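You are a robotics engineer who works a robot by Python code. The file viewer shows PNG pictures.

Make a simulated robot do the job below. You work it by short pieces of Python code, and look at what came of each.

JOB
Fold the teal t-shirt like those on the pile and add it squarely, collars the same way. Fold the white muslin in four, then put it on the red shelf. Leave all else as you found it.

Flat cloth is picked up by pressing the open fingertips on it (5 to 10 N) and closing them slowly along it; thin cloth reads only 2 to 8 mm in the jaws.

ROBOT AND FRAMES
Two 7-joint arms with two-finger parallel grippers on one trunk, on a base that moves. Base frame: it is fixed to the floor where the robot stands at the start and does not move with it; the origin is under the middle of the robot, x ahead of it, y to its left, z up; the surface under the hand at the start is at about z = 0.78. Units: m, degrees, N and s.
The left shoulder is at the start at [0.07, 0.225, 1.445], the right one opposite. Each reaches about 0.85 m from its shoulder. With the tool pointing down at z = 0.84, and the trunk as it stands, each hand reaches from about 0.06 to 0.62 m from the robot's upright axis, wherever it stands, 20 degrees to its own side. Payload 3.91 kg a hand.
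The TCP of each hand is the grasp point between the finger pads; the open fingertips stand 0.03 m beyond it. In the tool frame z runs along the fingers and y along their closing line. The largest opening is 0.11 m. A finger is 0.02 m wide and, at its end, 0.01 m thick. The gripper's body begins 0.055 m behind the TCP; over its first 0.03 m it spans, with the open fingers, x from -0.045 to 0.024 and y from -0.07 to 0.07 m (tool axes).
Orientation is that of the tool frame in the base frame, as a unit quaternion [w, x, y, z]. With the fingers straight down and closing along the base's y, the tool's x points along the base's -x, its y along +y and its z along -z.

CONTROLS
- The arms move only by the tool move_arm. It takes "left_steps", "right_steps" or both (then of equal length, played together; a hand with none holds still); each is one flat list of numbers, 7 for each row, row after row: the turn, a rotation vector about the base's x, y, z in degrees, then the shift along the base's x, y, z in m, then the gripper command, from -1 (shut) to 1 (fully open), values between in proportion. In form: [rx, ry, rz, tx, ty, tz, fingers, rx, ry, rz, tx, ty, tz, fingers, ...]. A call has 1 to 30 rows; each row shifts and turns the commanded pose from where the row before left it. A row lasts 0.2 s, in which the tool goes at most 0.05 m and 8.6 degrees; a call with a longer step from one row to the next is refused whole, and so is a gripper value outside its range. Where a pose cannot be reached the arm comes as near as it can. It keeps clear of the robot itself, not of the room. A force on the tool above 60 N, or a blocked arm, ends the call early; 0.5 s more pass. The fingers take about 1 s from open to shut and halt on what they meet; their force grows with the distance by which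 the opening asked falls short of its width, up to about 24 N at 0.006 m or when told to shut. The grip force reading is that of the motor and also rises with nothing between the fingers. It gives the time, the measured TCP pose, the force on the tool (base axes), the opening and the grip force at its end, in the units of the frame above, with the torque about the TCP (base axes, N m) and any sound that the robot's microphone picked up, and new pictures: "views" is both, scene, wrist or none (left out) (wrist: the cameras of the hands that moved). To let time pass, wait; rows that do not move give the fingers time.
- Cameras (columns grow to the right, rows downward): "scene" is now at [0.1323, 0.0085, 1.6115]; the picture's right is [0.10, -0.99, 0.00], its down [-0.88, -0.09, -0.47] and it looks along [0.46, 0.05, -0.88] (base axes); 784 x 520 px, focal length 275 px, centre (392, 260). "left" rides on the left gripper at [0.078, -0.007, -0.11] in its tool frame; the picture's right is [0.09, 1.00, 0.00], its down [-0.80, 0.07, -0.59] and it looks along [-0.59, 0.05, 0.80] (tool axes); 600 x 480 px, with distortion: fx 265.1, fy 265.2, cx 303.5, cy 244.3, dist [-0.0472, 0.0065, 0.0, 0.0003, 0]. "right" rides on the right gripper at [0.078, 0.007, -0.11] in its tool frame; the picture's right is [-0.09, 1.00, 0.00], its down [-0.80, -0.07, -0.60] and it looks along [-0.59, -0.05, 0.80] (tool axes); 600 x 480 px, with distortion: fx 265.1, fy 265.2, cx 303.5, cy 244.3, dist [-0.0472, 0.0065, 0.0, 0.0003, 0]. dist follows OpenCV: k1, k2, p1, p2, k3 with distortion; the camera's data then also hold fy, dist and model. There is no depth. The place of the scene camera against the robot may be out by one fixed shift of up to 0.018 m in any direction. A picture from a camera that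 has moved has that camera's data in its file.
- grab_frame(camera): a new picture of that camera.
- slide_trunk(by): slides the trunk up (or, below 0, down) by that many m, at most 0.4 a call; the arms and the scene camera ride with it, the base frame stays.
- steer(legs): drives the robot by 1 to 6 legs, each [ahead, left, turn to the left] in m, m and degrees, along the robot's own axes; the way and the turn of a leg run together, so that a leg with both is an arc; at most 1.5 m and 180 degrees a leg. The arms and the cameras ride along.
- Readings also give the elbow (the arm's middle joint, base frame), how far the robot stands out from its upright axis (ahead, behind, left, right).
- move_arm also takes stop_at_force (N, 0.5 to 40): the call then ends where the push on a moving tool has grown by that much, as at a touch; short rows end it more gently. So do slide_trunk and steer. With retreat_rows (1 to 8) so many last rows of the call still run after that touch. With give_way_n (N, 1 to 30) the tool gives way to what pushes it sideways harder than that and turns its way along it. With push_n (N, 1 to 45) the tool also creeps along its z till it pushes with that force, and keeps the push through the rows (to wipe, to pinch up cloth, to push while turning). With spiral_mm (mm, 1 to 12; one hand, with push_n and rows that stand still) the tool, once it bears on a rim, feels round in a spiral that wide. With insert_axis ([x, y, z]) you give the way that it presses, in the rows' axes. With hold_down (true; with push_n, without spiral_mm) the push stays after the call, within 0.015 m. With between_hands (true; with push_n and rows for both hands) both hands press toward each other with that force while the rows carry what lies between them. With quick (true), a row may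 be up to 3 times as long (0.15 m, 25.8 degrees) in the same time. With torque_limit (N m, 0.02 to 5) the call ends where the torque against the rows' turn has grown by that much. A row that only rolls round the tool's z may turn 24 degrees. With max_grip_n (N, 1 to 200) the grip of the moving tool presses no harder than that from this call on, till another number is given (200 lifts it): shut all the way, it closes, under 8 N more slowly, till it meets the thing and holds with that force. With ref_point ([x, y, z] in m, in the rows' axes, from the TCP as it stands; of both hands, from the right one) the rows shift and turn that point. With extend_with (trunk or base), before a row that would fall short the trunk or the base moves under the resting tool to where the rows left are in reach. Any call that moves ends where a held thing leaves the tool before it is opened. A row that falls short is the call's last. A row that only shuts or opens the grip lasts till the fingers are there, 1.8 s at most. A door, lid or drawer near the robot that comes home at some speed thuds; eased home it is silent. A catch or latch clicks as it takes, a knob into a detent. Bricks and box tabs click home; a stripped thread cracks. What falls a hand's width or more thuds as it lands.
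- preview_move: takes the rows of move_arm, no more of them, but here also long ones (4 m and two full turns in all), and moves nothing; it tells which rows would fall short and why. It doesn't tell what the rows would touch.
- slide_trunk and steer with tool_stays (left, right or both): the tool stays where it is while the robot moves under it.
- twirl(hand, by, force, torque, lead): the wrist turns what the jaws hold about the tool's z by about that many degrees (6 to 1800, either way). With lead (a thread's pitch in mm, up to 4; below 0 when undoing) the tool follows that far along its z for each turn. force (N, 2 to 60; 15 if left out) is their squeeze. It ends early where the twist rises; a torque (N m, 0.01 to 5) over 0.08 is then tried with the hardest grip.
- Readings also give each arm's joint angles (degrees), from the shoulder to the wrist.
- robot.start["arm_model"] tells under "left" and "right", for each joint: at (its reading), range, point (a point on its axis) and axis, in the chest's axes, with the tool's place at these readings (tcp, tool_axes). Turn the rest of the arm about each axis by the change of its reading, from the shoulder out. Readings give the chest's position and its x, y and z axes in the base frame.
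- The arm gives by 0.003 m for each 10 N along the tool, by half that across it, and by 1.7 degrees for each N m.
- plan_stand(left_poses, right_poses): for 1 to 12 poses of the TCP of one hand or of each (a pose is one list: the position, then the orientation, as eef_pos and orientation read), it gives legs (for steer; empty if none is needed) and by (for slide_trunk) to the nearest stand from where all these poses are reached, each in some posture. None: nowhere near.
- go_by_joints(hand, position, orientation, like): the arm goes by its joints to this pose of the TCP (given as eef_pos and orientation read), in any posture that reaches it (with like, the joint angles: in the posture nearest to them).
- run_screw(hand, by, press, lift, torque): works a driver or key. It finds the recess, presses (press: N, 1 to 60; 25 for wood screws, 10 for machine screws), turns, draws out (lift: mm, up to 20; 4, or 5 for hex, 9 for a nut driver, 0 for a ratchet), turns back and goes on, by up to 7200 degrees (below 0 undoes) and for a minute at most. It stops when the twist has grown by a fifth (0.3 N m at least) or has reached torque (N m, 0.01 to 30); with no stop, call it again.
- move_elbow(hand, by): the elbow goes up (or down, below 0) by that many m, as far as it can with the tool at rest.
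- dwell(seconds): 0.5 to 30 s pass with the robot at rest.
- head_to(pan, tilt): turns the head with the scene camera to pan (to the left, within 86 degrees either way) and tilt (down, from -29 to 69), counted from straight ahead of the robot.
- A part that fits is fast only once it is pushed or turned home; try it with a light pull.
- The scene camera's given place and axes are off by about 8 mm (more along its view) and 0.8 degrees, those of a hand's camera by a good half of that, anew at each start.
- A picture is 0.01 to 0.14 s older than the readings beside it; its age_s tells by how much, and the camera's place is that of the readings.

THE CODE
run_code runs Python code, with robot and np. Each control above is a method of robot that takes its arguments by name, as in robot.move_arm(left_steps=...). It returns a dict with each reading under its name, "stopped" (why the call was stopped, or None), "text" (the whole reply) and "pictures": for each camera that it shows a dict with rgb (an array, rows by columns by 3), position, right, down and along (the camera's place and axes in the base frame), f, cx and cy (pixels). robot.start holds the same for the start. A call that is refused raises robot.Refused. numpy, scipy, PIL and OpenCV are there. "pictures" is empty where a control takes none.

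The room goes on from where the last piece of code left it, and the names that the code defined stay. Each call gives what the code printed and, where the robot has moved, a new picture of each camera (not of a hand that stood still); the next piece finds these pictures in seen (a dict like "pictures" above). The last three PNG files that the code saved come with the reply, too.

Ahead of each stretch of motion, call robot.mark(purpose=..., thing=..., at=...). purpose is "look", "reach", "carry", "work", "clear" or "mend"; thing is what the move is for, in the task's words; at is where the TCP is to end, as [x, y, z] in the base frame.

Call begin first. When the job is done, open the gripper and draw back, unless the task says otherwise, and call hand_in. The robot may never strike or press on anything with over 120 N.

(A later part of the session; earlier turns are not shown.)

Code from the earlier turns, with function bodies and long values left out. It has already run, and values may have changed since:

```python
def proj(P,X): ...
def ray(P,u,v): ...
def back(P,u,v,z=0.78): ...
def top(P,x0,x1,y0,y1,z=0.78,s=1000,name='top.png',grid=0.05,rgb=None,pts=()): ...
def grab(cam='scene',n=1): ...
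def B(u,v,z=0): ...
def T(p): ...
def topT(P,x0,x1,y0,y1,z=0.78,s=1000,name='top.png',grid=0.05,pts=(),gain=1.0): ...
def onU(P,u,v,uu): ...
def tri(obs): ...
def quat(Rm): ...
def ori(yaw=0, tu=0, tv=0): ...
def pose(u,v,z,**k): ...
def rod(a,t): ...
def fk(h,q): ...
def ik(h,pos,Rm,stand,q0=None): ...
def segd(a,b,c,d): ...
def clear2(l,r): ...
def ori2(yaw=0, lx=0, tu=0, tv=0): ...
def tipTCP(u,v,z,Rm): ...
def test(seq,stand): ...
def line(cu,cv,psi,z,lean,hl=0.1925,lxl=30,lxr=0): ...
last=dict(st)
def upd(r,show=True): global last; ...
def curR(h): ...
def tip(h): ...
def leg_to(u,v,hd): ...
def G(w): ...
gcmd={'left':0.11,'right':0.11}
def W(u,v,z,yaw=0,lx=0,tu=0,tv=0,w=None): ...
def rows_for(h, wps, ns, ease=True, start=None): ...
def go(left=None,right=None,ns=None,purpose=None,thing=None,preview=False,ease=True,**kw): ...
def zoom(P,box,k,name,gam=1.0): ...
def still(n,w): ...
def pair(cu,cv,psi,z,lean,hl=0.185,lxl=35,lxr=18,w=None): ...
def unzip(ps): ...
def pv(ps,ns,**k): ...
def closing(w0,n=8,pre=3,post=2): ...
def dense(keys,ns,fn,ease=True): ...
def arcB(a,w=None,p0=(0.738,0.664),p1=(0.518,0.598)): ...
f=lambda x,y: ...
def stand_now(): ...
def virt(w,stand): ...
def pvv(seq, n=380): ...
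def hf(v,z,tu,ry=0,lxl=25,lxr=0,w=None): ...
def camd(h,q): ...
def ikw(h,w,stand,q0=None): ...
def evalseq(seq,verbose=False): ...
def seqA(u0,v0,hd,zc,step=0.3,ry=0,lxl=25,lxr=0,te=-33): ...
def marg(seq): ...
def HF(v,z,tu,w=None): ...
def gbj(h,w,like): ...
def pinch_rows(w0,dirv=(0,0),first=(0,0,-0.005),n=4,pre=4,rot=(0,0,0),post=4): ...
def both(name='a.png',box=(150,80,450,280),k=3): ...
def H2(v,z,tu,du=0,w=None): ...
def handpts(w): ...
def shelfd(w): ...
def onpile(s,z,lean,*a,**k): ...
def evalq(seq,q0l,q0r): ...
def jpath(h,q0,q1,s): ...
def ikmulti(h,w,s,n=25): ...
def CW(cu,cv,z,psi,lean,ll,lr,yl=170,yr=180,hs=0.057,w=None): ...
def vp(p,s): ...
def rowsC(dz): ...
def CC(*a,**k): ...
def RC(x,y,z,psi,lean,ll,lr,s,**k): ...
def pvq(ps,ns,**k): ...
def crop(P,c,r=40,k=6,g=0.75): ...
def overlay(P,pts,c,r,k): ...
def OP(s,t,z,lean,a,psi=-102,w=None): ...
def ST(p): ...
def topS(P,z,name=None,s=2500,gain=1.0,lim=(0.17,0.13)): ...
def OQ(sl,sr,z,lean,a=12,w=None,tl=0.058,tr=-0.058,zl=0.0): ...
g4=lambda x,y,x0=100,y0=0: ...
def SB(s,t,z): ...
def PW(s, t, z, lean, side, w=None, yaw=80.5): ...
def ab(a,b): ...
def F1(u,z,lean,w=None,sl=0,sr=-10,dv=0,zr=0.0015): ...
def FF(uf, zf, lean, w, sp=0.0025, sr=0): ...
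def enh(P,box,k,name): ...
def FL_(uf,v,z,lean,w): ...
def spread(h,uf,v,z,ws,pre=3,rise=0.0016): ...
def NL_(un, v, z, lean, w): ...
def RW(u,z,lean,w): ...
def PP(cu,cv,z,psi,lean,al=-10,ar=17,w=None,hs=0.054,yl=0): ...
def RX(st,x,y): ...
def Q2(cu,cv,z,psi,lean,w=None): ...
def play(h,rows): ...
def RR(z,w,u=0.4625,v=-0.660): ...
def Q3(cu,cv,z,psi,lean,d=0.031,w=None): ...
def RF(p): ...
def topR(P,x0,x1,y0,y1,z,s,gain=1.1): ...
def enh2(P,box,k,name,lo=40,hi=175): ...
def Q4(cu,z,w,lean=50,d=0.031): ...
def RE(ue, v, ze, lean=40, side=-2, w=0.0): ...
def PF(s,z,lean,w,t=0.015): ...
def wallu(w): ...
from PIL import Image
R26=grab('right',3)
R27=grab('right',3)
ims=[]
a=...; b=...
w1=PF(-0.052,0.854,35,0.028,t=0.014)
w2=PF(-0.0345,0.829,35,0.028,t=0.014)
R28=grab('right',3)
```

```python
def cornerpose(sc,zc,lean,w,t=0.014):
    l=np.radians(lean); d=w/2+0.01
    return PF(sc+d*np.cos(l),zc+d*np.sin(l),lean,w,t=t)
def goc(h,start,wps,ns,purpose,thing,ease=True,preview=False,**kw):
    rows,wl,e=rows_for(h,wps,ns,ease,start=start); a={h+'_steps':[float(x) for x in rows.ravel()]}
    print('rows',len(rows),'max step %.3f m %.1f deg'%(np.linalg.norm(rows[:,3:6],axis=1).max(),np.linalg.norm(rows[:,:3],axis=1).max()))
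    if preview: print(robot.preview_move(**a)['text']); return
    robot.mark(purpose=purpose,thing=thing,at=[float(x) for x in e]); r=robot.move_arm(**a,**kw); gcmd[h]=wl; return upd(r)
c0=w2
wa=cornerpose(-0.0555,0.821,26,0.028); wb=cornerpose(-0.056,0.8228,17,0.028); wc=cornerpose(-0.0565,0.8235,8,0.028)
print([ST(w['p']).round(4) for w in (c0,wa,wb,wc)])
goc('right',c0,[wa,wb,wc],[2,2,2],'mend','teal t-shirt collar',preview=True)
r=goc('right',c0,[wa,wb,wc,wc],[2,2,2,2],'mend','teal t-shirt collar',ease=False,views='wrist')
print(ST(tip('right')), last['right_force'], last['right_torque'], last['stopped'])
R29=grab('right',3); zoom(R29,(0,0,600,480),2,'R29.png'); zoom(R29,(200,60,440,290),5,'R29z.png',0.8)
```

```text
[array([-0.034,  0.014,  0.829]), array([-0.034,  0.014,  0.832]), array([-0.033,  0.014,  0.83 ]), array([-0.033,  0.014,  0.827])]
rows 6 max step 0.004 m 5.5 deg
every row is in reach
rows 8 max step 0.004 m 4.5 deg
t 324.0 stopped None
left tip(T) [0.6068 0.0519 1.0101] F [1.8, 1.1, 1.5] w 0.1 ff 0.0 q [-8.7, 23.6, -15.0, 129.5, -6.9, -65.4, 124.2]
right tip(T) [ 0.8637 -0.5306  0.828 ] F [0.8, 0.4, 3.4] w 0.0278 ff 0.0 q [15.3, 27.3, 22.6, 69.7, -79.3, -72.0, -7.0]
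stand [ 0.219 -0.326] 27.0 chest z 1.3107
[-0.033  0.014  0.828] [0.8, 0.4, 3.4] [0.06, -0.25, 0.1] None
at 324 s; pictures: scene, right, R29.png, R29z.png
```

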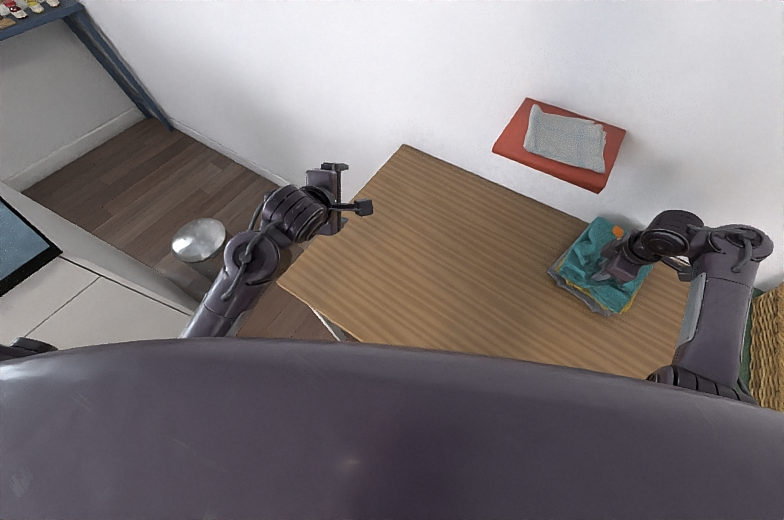

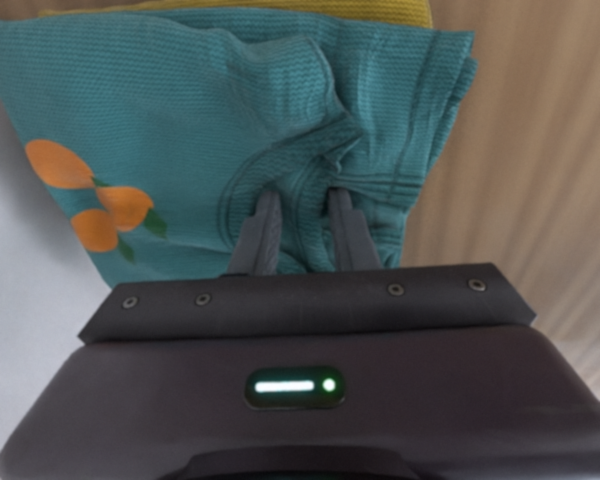

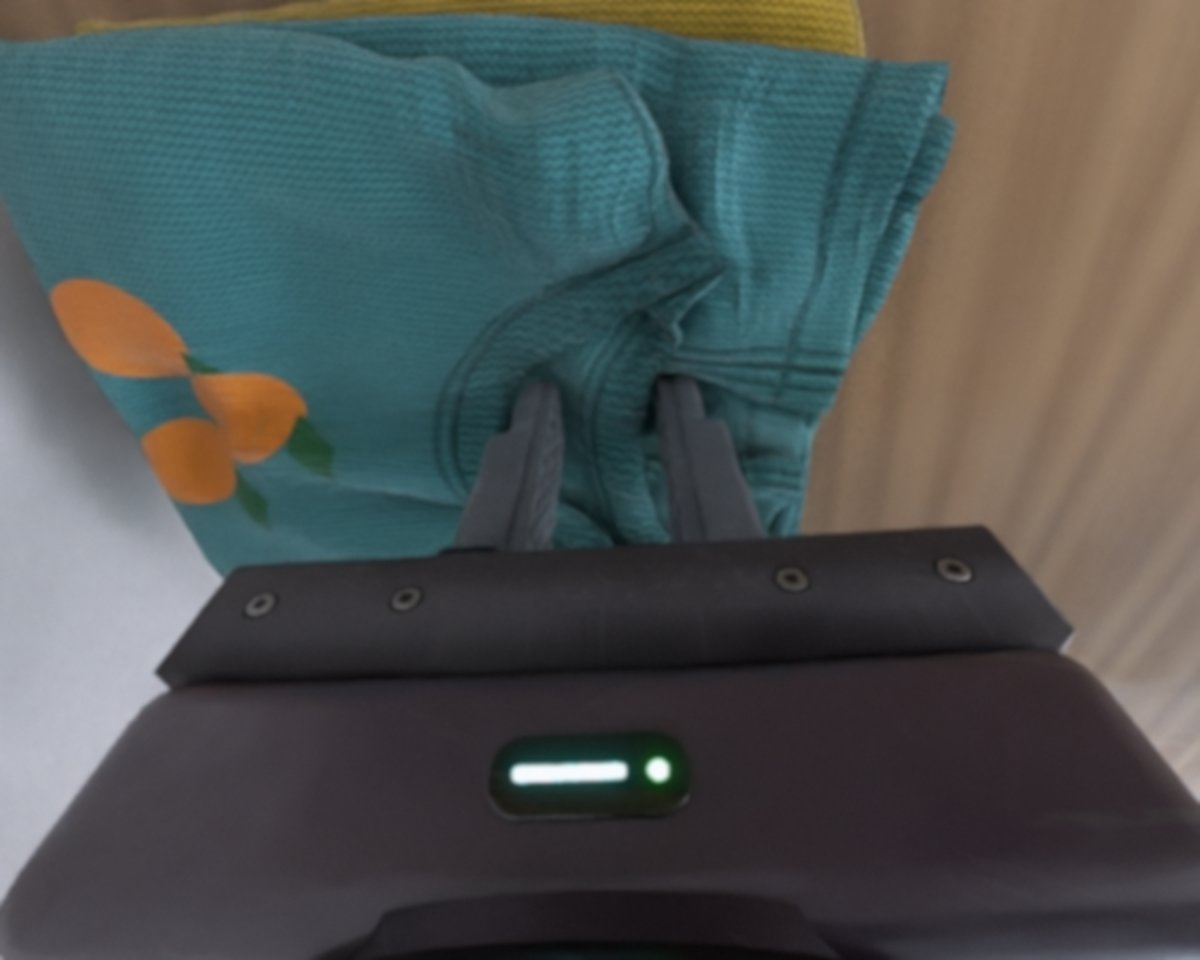

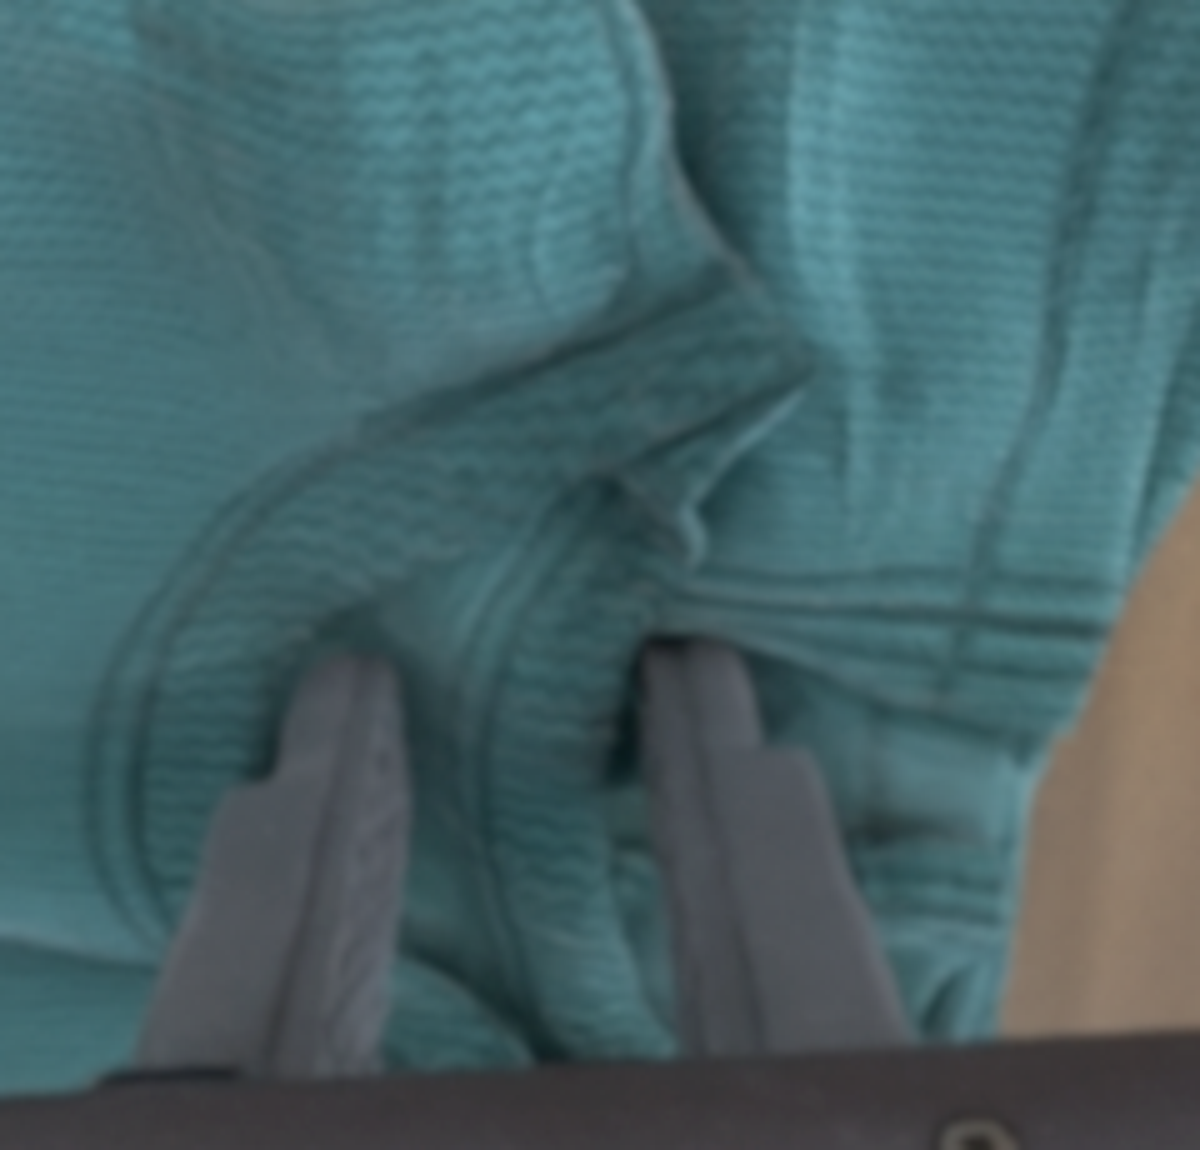

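```python
wd=PF(-0.0402,0.8265,8,0.013,t=0.014); we=PF(-0.0455,0.8265,8,0.0,t=0.014)
r=goc('right',wc,[wd,we,we],[3,1,4],'mend','teal t-shirt collar',ease=False,views='wrist')
print(ST(tip('right')), last['right_force'], last['right_torque'], last['stopped'])
R30=grab('right',3); zoom(R30,(0,0,600,480),2,'R30.png'); zoom(R30,(200,60,440,290),5,'R30z.png',0.8)
S30=grab('scene',3); zoom(S30,(520,190,700,350),6,'S30.png')
```

```text
rows 8 max step 0.005 m 0.0 deg
t 325.7 stopped None
left tip(T) [0.6073 0.0518 1.0099] F [1.8, 1.1, 1.5] w 0.1 ff 0.2 q [-8.7, 23.6, -15.0, 129.4, -6.9, -65.4, 124.2]
right tip(T) [ 0.8514 -0.5285  0.8269] F [0.7, -0.5, 0.2] w 0.003 ff 9.2 q [13.7, 26.1, 23.9, 72.1, -82.3, -72.9, -4.3]
stand [ 0.219 -0.326] 27.0 chest z 1.3107
[-0.046  0.014  0.827] [0.7, -0.5, 0.2] [0.15, -0.08, -0.2] None
at 326 s; pictures: scene, right, R30.png, R30z.png, S30.png
```

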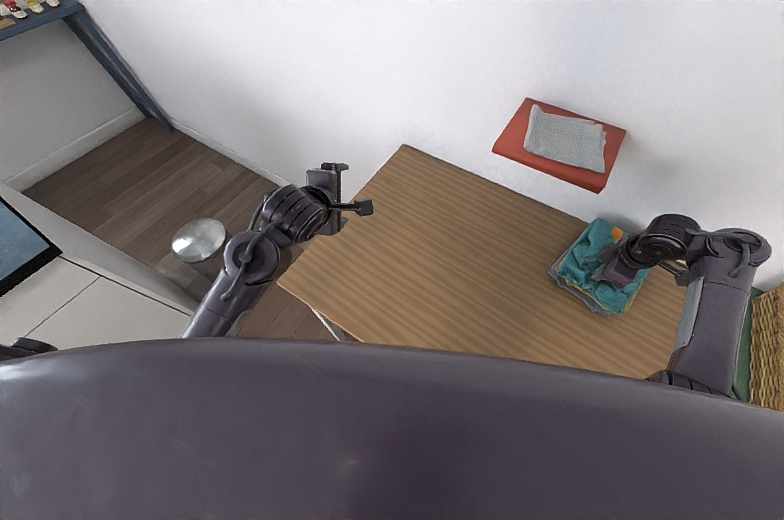

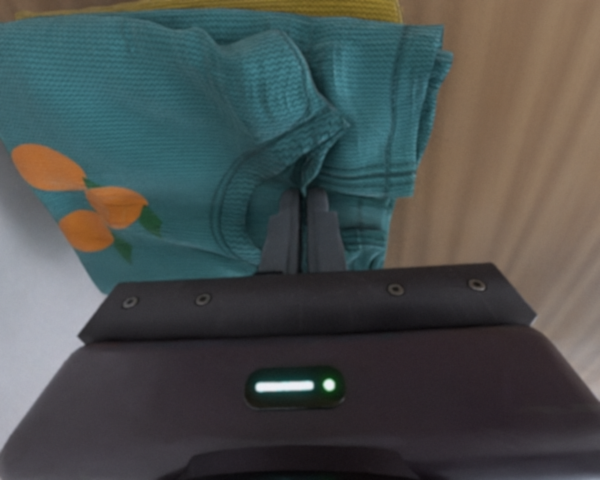

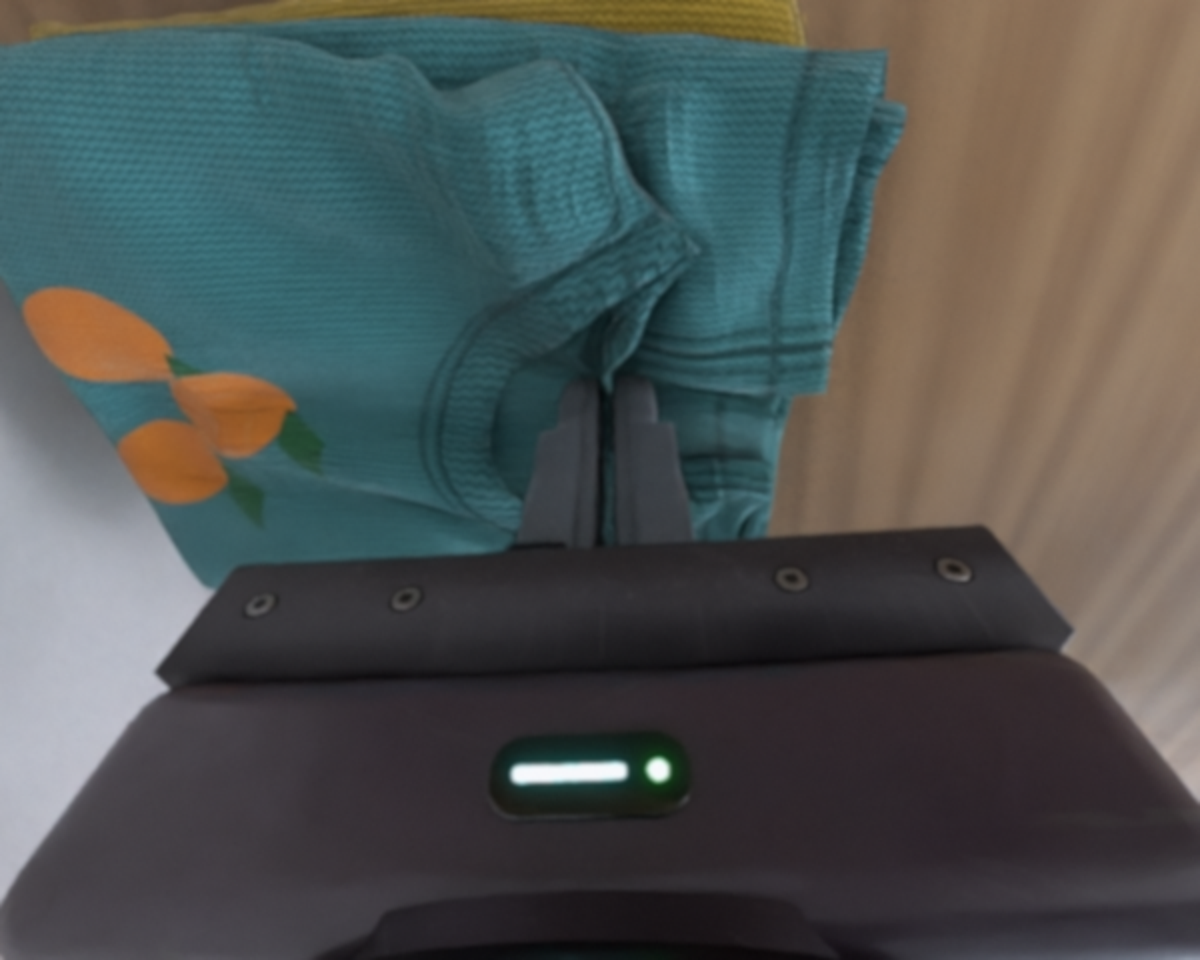

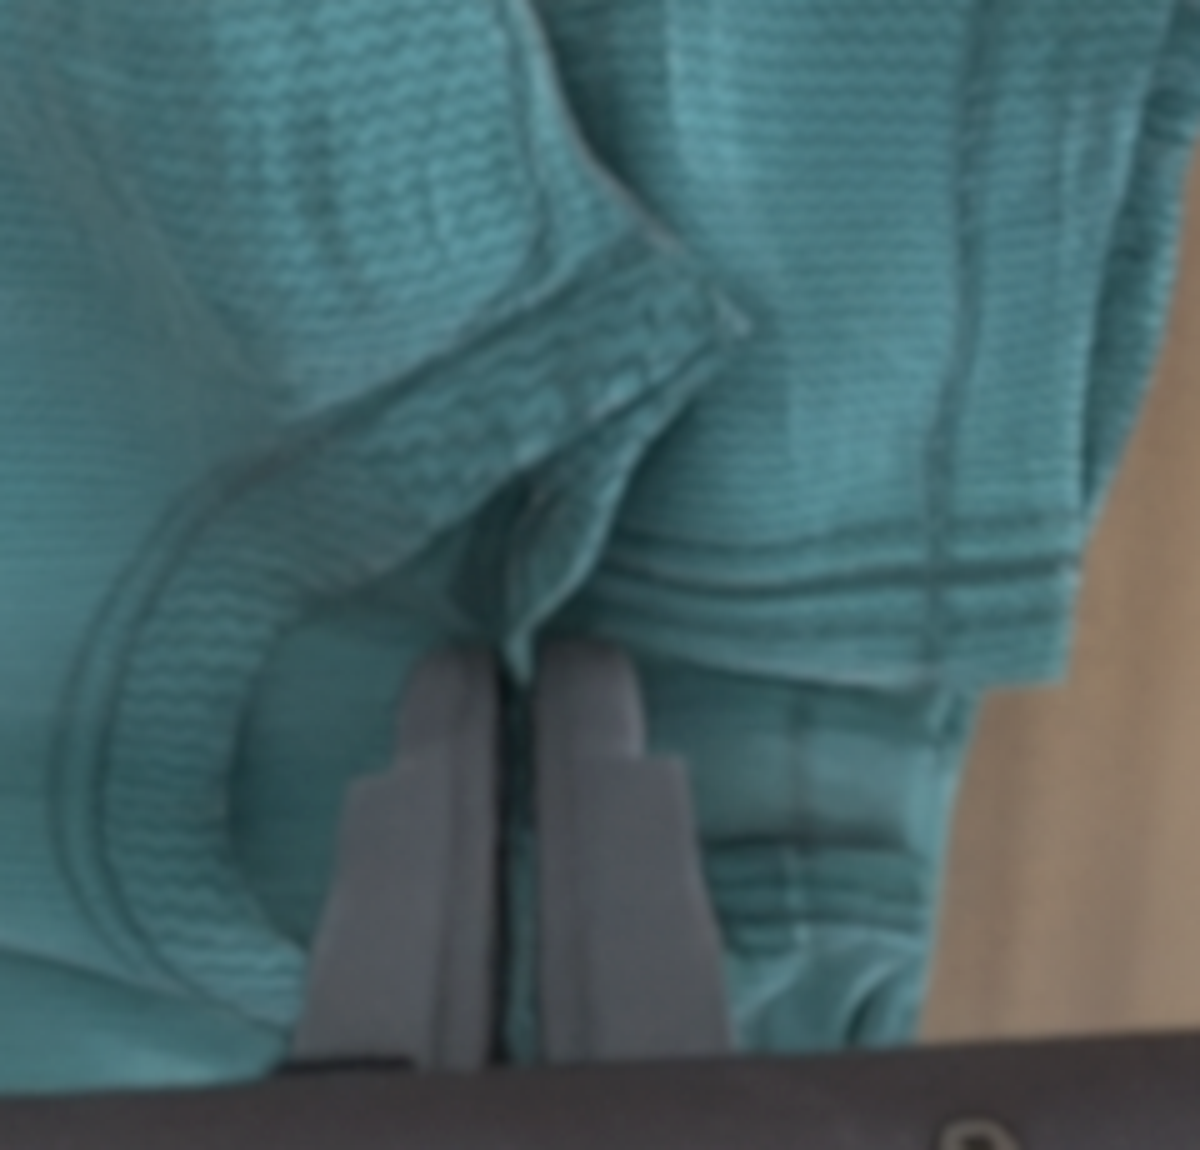

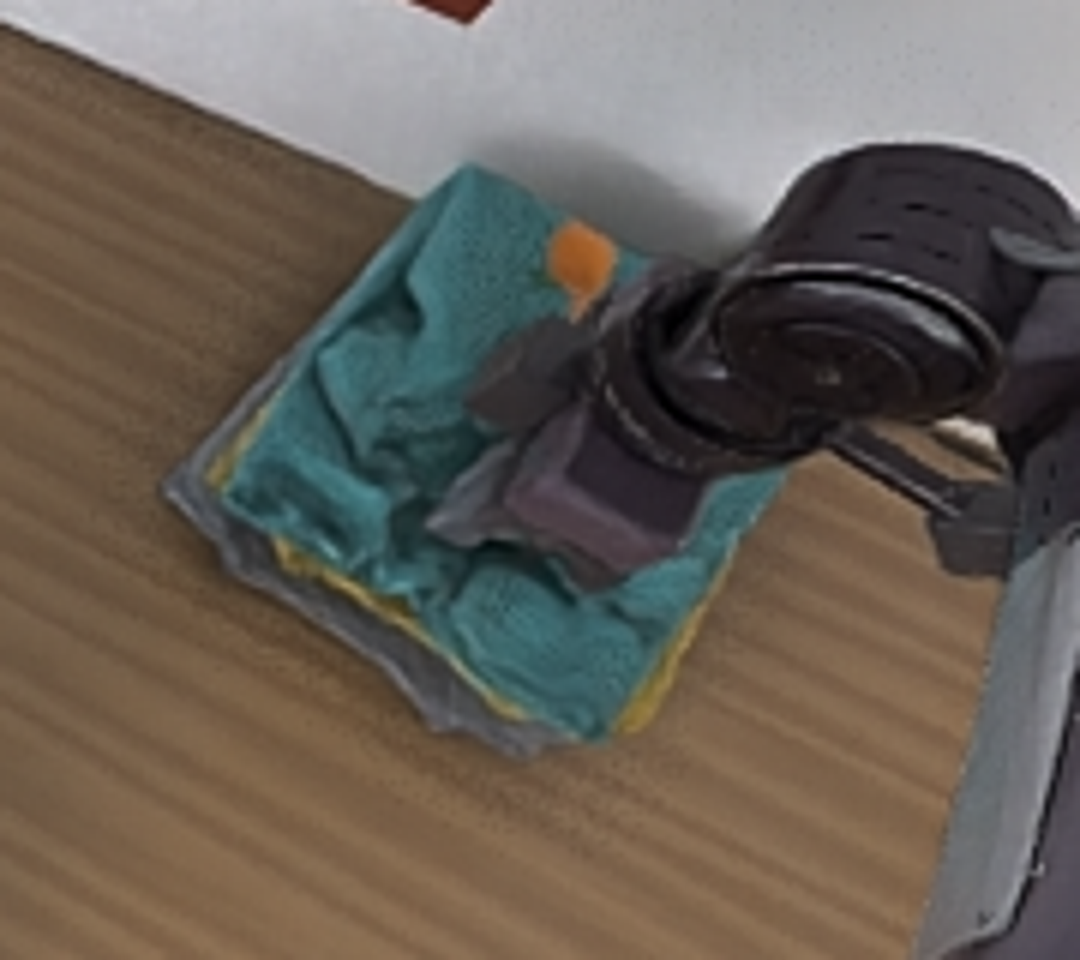

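```python
wf=PF(-0.049,0.841,8,0.0,t=0.014); wg=PF(-0.072,0.847,8,0.0,t=0.012)
r=goc('right',we,[wf,wg],[3,5],'mend','teal t-shirt collar',views='wrist')
print(ST(tip('right')), last['right_force'], last['right_torque'], last['stopped'])
R31=grab('right',3); zoom(R31,(0,0,600,480),2,'R31.png')
S31=grab('scene',3); zoom(S31,(520,190,700,350),6,'S31.png')
a=topS(R27,0.838,gain=1.4); b=topS(R31,0.838,gain=1.4); Image.fromarray(np.hstack([a,b])).save('cmp.png')
```

```text
rows 8 max step 0.006 m 0.0 deg
t 327.7 stopped None
left tip(T) [0.607  0.0522 1.0097] F [2.5, 1.6, -0.2] w 0.1 ff 0.0 q [-8.6, 23.5, -14.9, 129.5, -7.1, -65.5, 124.2]
right tip(T) [ 0.8248 -0.5258  0.8471] F [-0.6, -0.5, -1.0] w 0.003 ff 9.1 q [15.6, 5.0, 46.7, 85.0, -76.5, -96.0, -29.0]
stand [ 0.219 -0.326] 27.0 chest z 1.3101
[-0.072  0.012  0.847] [-0.6, -0.5, -1.0] [0.48, -0.22, -0.04] None
at 328 s; pictures: scene, right, R31.png, S31.png, cmp.png
```

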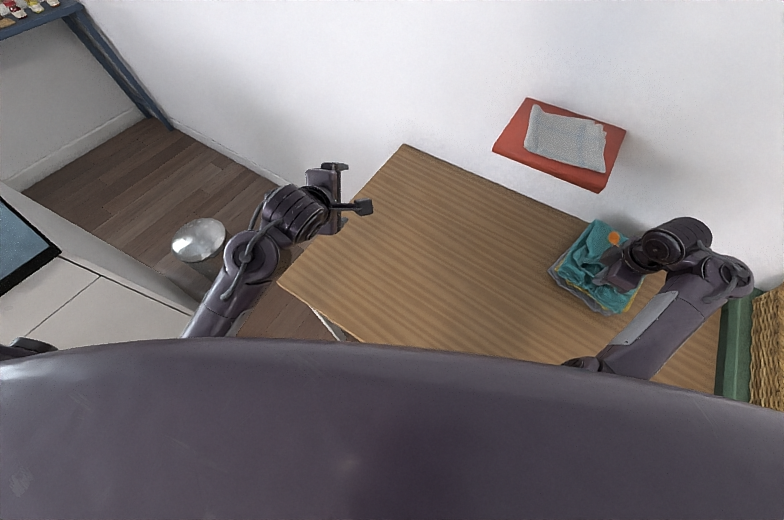

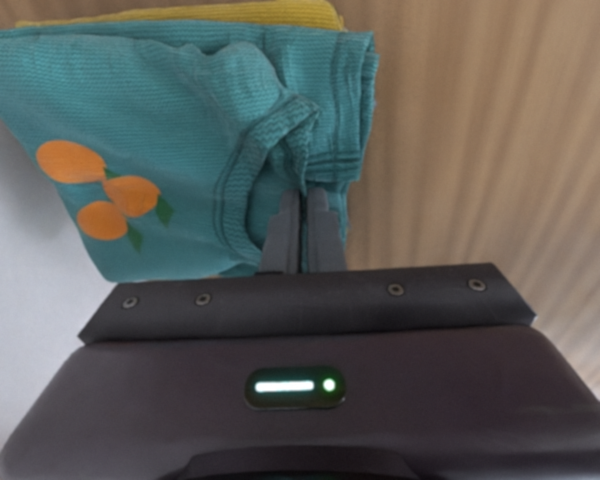

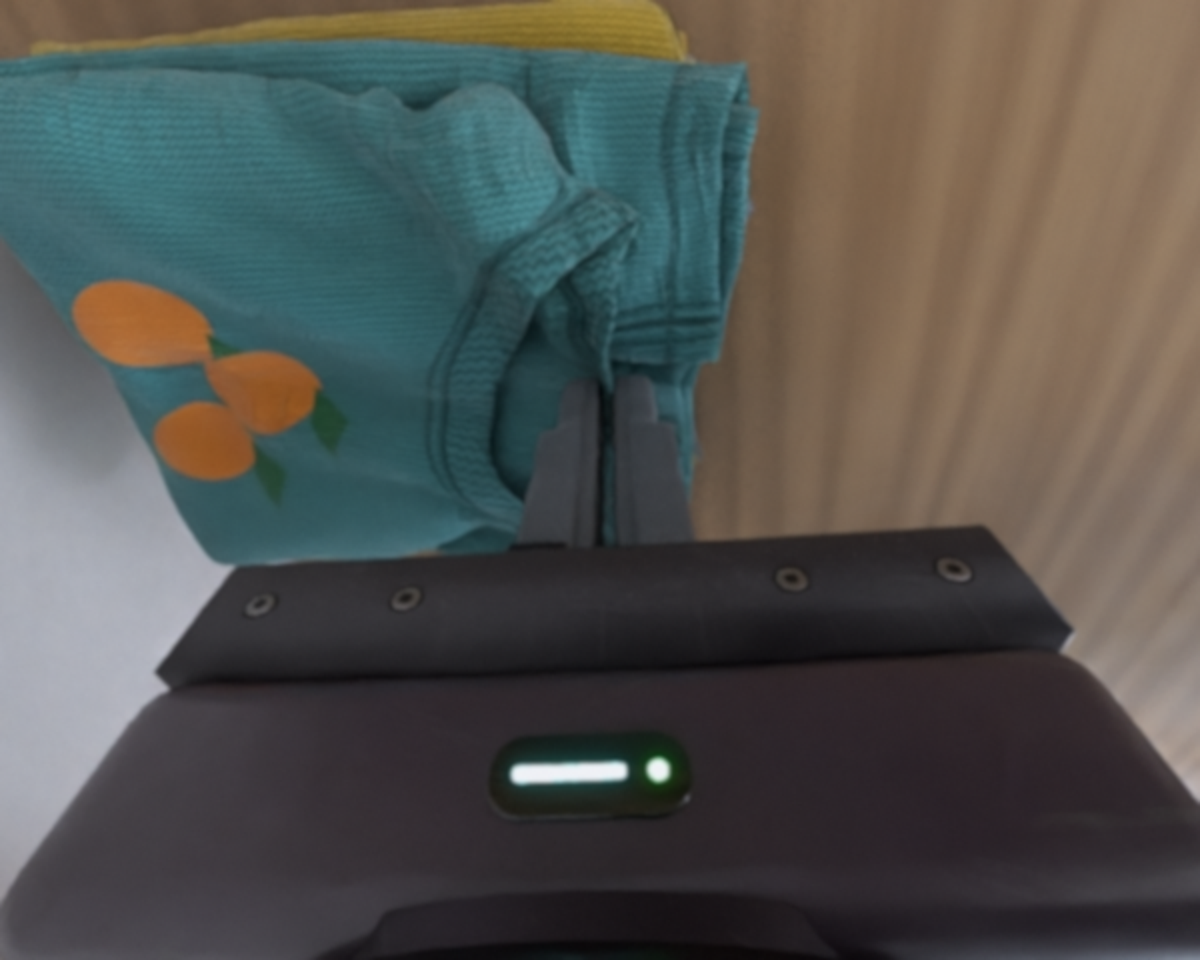

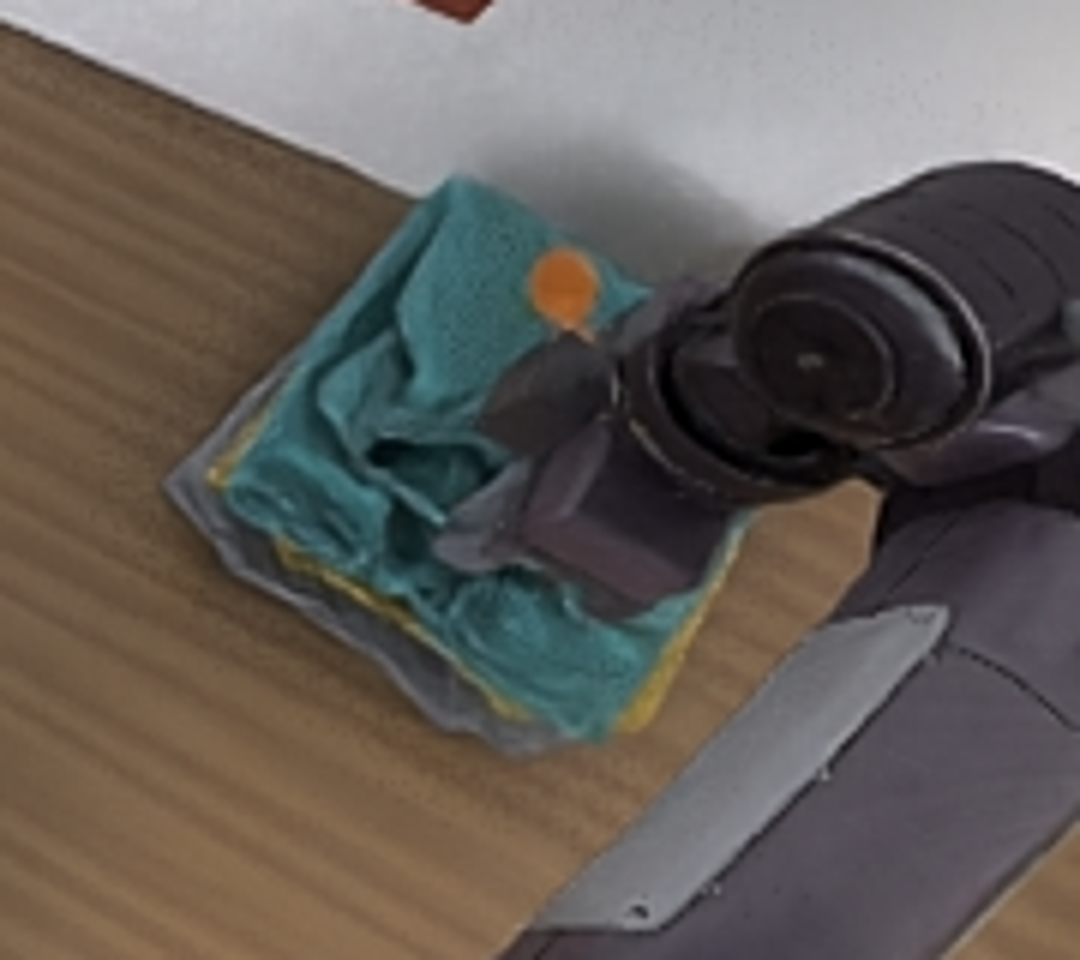

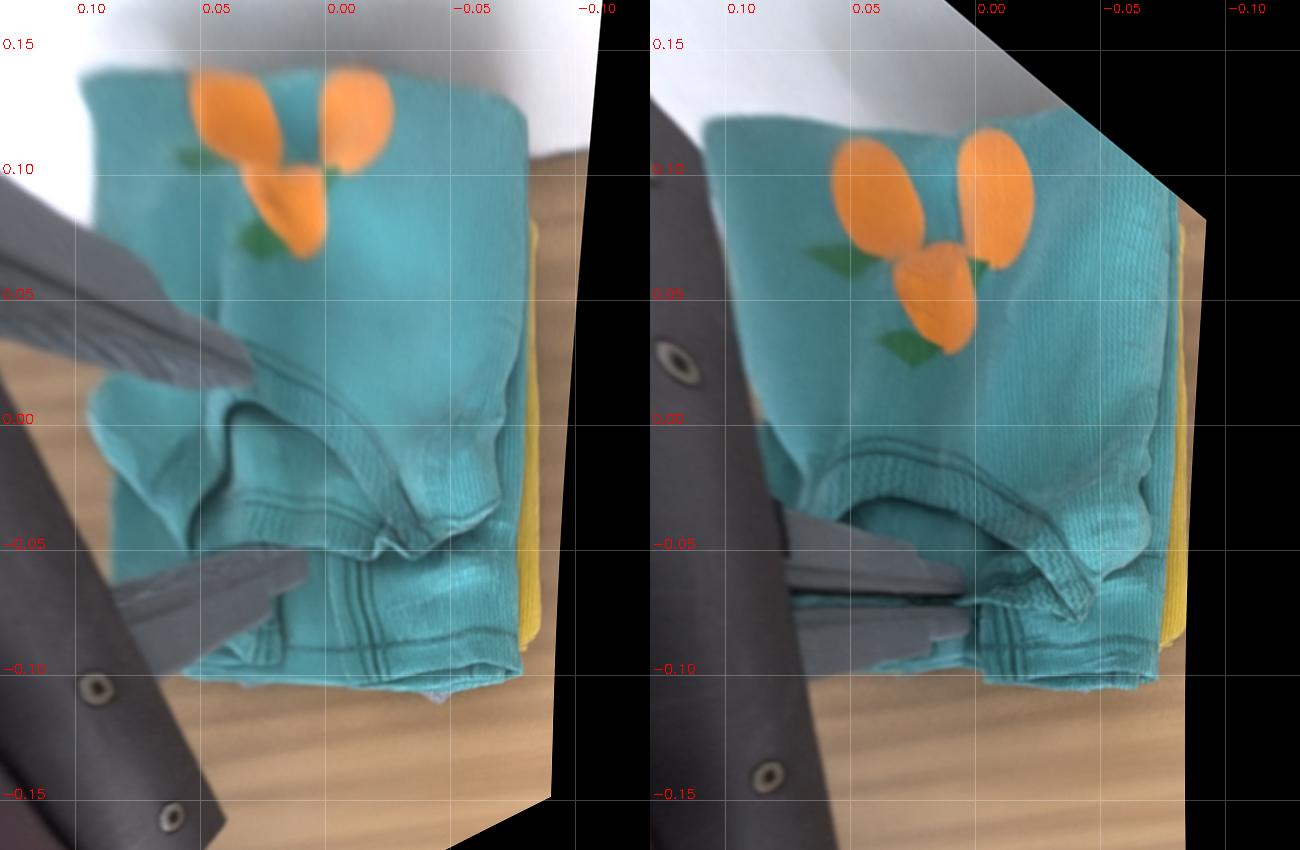

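```python
wh=PF(-0.081,0.845,10,0.0,t=0.012); wi=PF(-0.093,0.849,12,0.03,t=0.012); wj=PF(-0.093,0.885,15,0.036,t=0.012); wk=PF(-0.10,0.935,22,0.06,t=0.015)
goc('right',wg,[wh,wh,wi,wi,wj,wk],[3,1,2,2,3,3],'clear','teal t-shirt',ease=False,preview=True)
r=goc('right',wg,[wh,wh,wi,wi,wj,wk],[3,1,2,2,3,3],'clear','teal t-shirt',ease=False,views='wrist')
print(ST(tip('right')), last['right_force'], last['right_elbow'], last['stopped'])
R32=grab('right',3); zoom(R32,(60,0,460,300),3,'R32.png',0.85)
S32=grab('scene',3); zoom(S32,(520,190,700,350),6,'S32.png')
a=topS(R32,0.82,gain=1.4); b=topS(R32,0.84,gain=1.4); Image.fromarray(np.hstack([a,b])).save('cmp.png')
```

```text
rows 14 max step 0.018 m 2.3 deg
every row is in reach
rows 14 max step 0.018 m 2.3 deg
t 331.7 stopped None
left tip(T) [0.607  0.0523 1.0097] F [3.0, 2.6, 2.2] w 0.1 ff 0.0 q [-8.6, 23.5, -14.9, 129.4, -7.2, -65.5, 124.2]
right tip(T) [ 0.7986 -0.5179  0.9355] F [0.0, 1.0, -0.4] w 0.06 ff 0.1 q [10.1, -9.5, 50.7, 114.7, -67.1, -96.5, -44.8]
stand [ 0.219 -0.326] 27.0 chest z 1.31
[-0.099  0.016  0.936] [0.0, 1.0, -0.4] [0.553, -0.251, 1.019] None
at 332 s; pictures: scene, right, R32.png, S32.png, cmp.png
```

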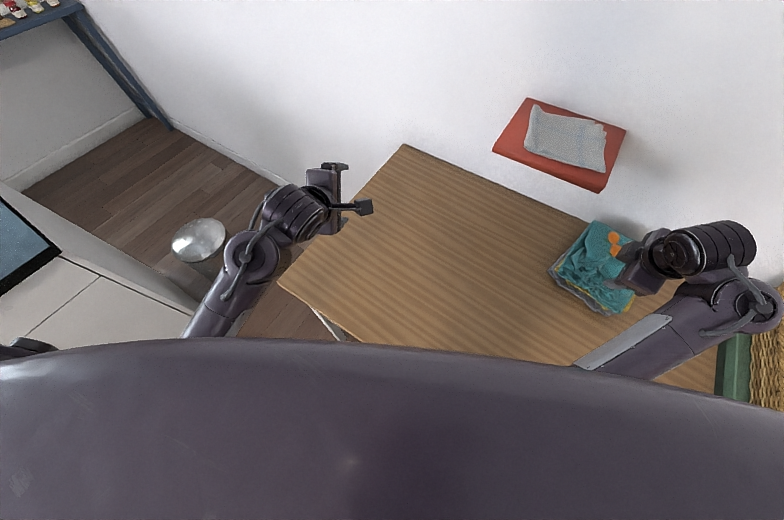

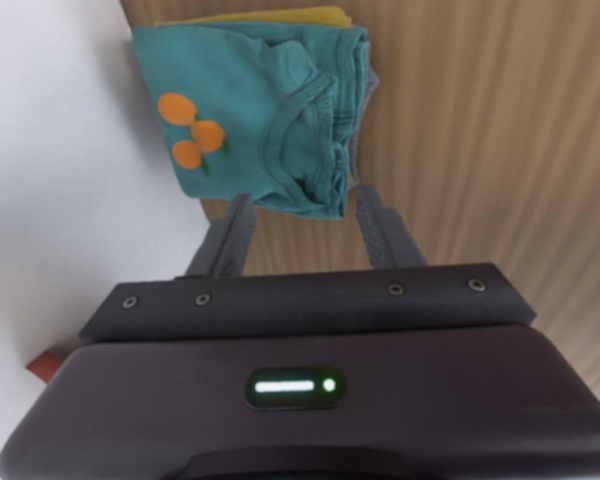

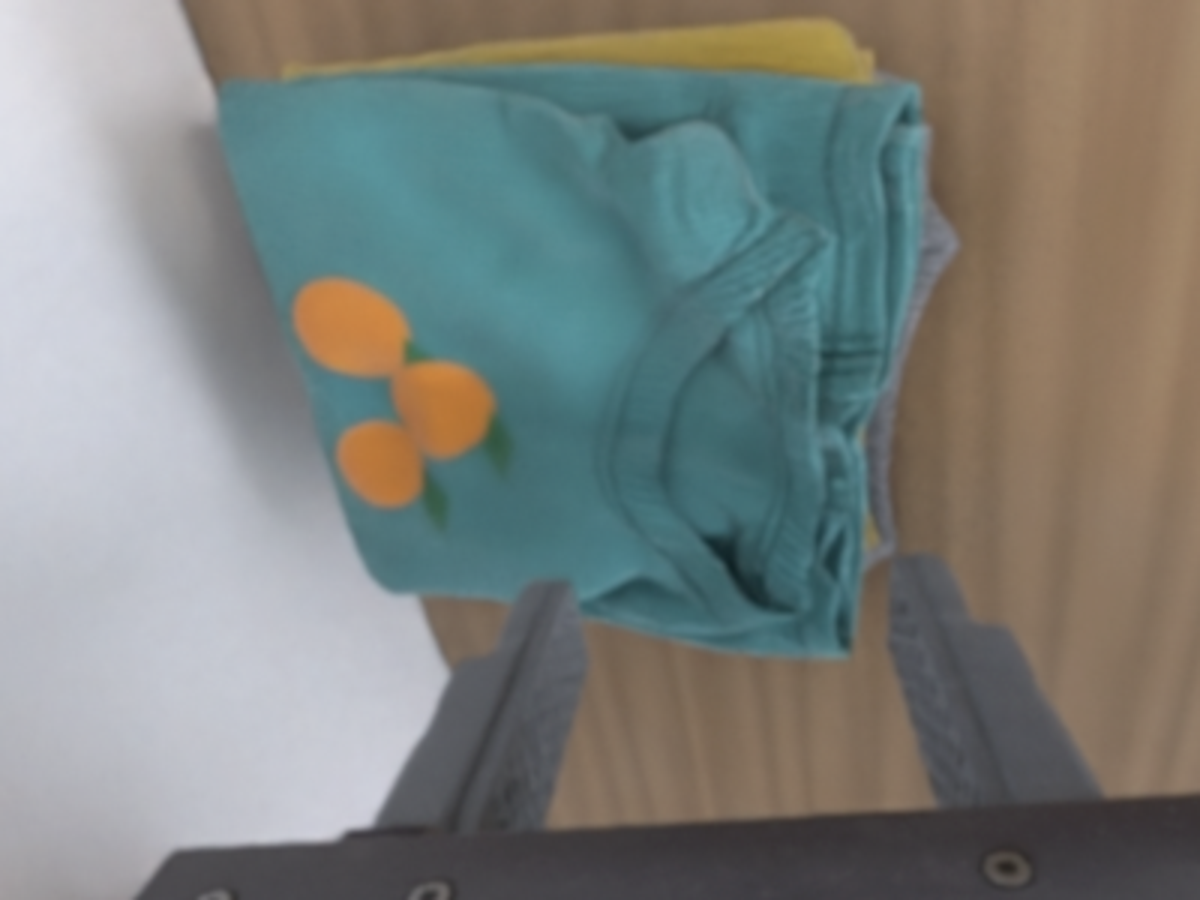

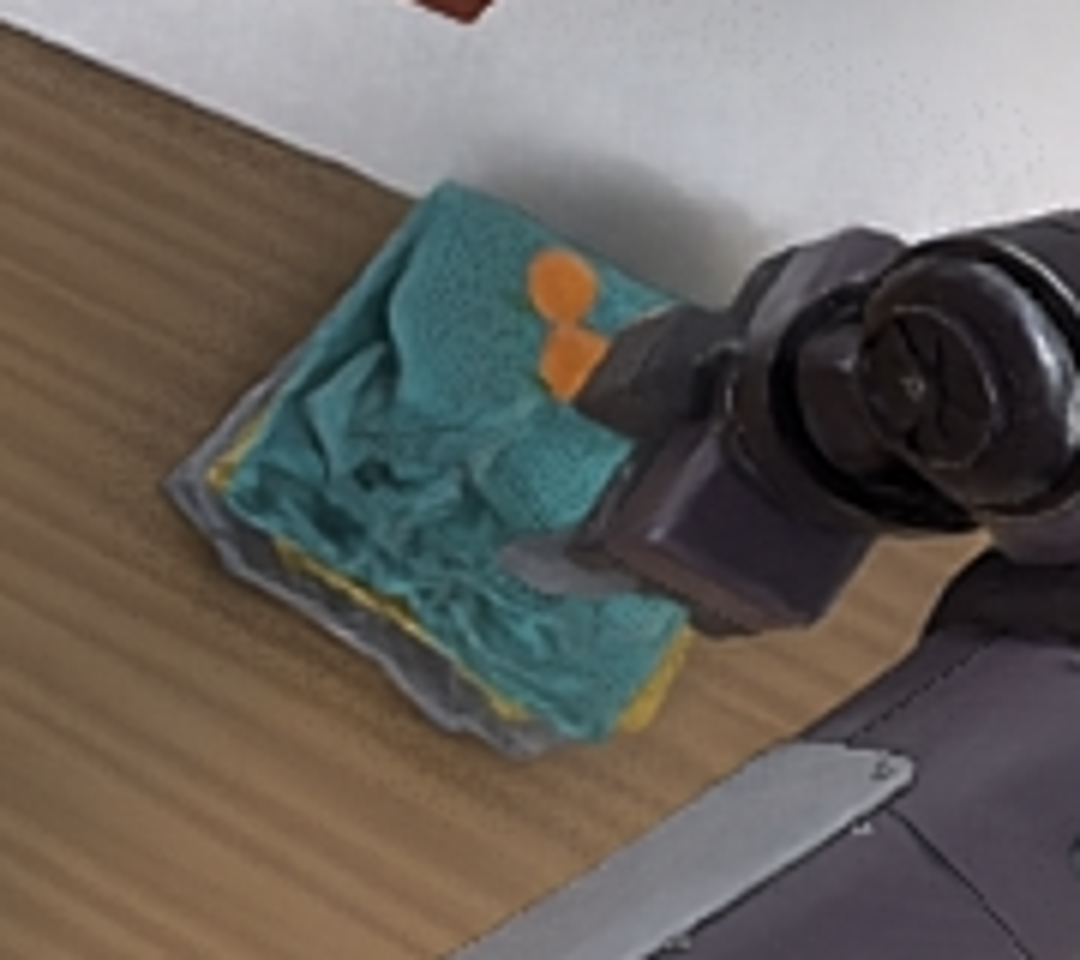

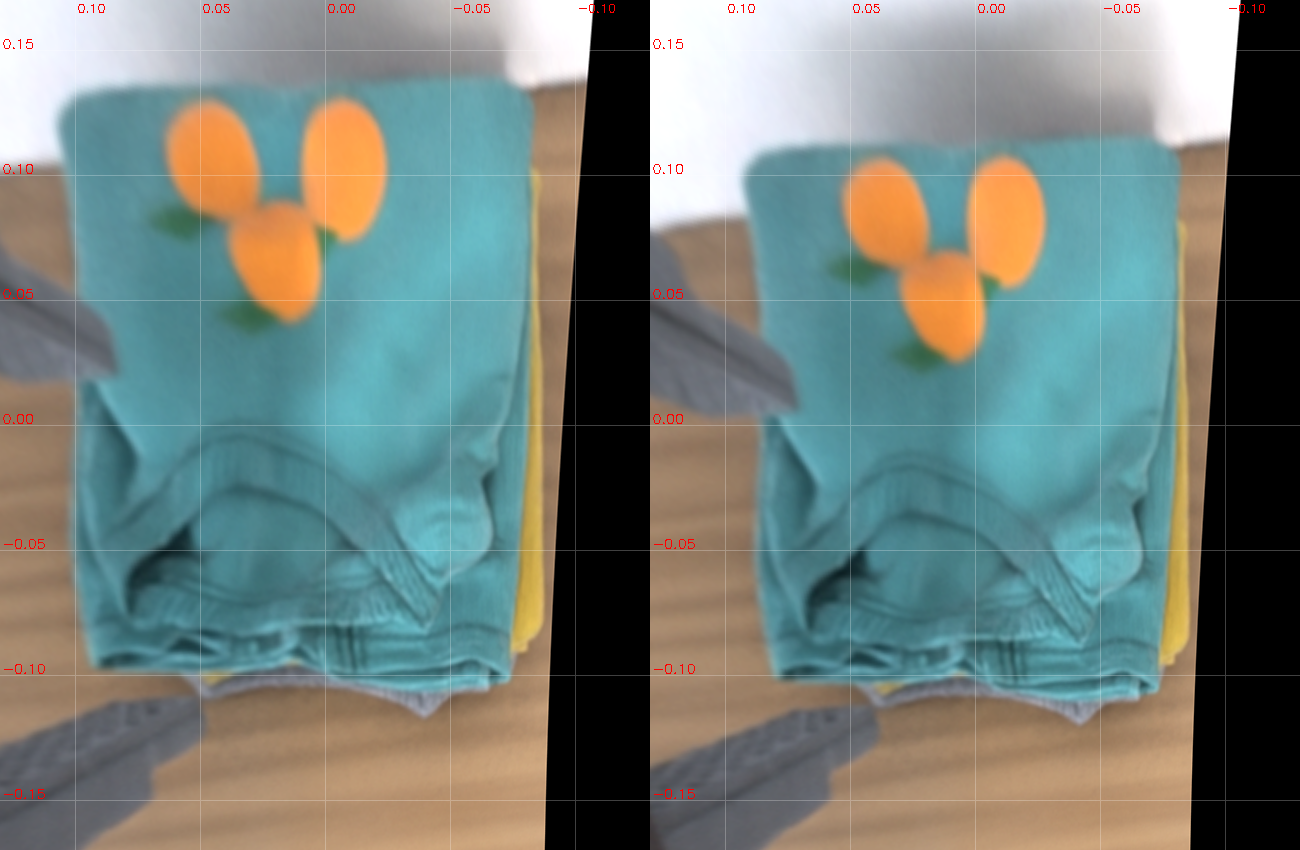

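```python
wl_=PF(-0.19,1.0,35,0.1,t=-0.04)
print(wl_['p'])
go(None,[wl_],[7],preview=True)
```

```text
[ 0.70000383 -0.55809238  1.        ]
right rows 7 max step 0.022 m 2.2 deg
every row is in reach
at 332 s; pictures: scene
```

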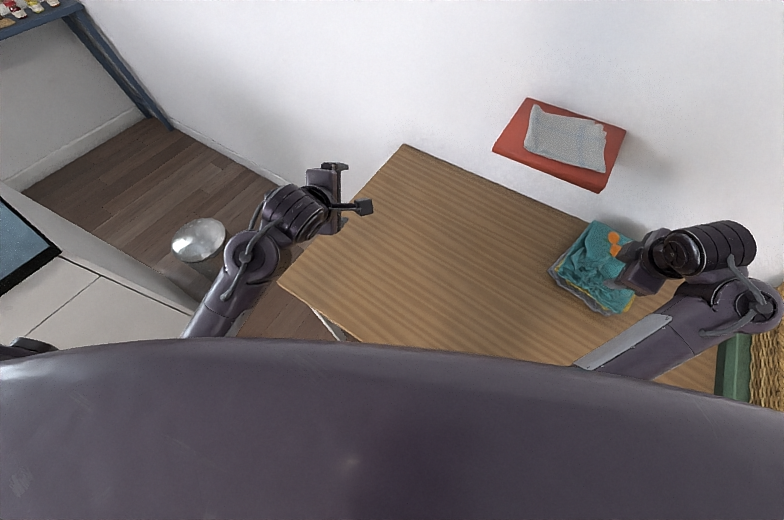

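```python
r=go(None,[wl_],[7],'clear','teal t-shirt',views='both')
print(last['right_elbow'], last['stopped'])
S33=grab('scene',4); zoom(S33,(470,80,690,340),5,'S33.png')
R33=grab('right',3); zoom(R33,(60,0,460,300),3,'R33.png',0.85)
L33=grab('left',3); zoom(L33,(0,0,600,480),2,'L33.png')
```

```text
right rows 7 max step 0.022 m 2.2 deg
t 336.6 stopped None
left tip(T) [0.6072 0.0524 1.0096] F [1.2, 1.9, 0.6] w 0.1 ff 0.0 q [-8.5, 23.4, -15.0, 129.2, -7.1, -65.4, 124.2]
right tip(T) [ 0.7001 -0.5583  1.0009] F [-0.4, -0.6, 0.5] w 0.1 ff 0.1 q [-22.8, 2.1, 16.8, 144.0, 77.0, -87.1, -148.4]
stand [ 0.219 -0.326] 27.0 chest z 1.3106
[0.482, -0.407, 1.027] None
at 337 s; pictures: scene, right, S33.png, R33.png, L33.png
```

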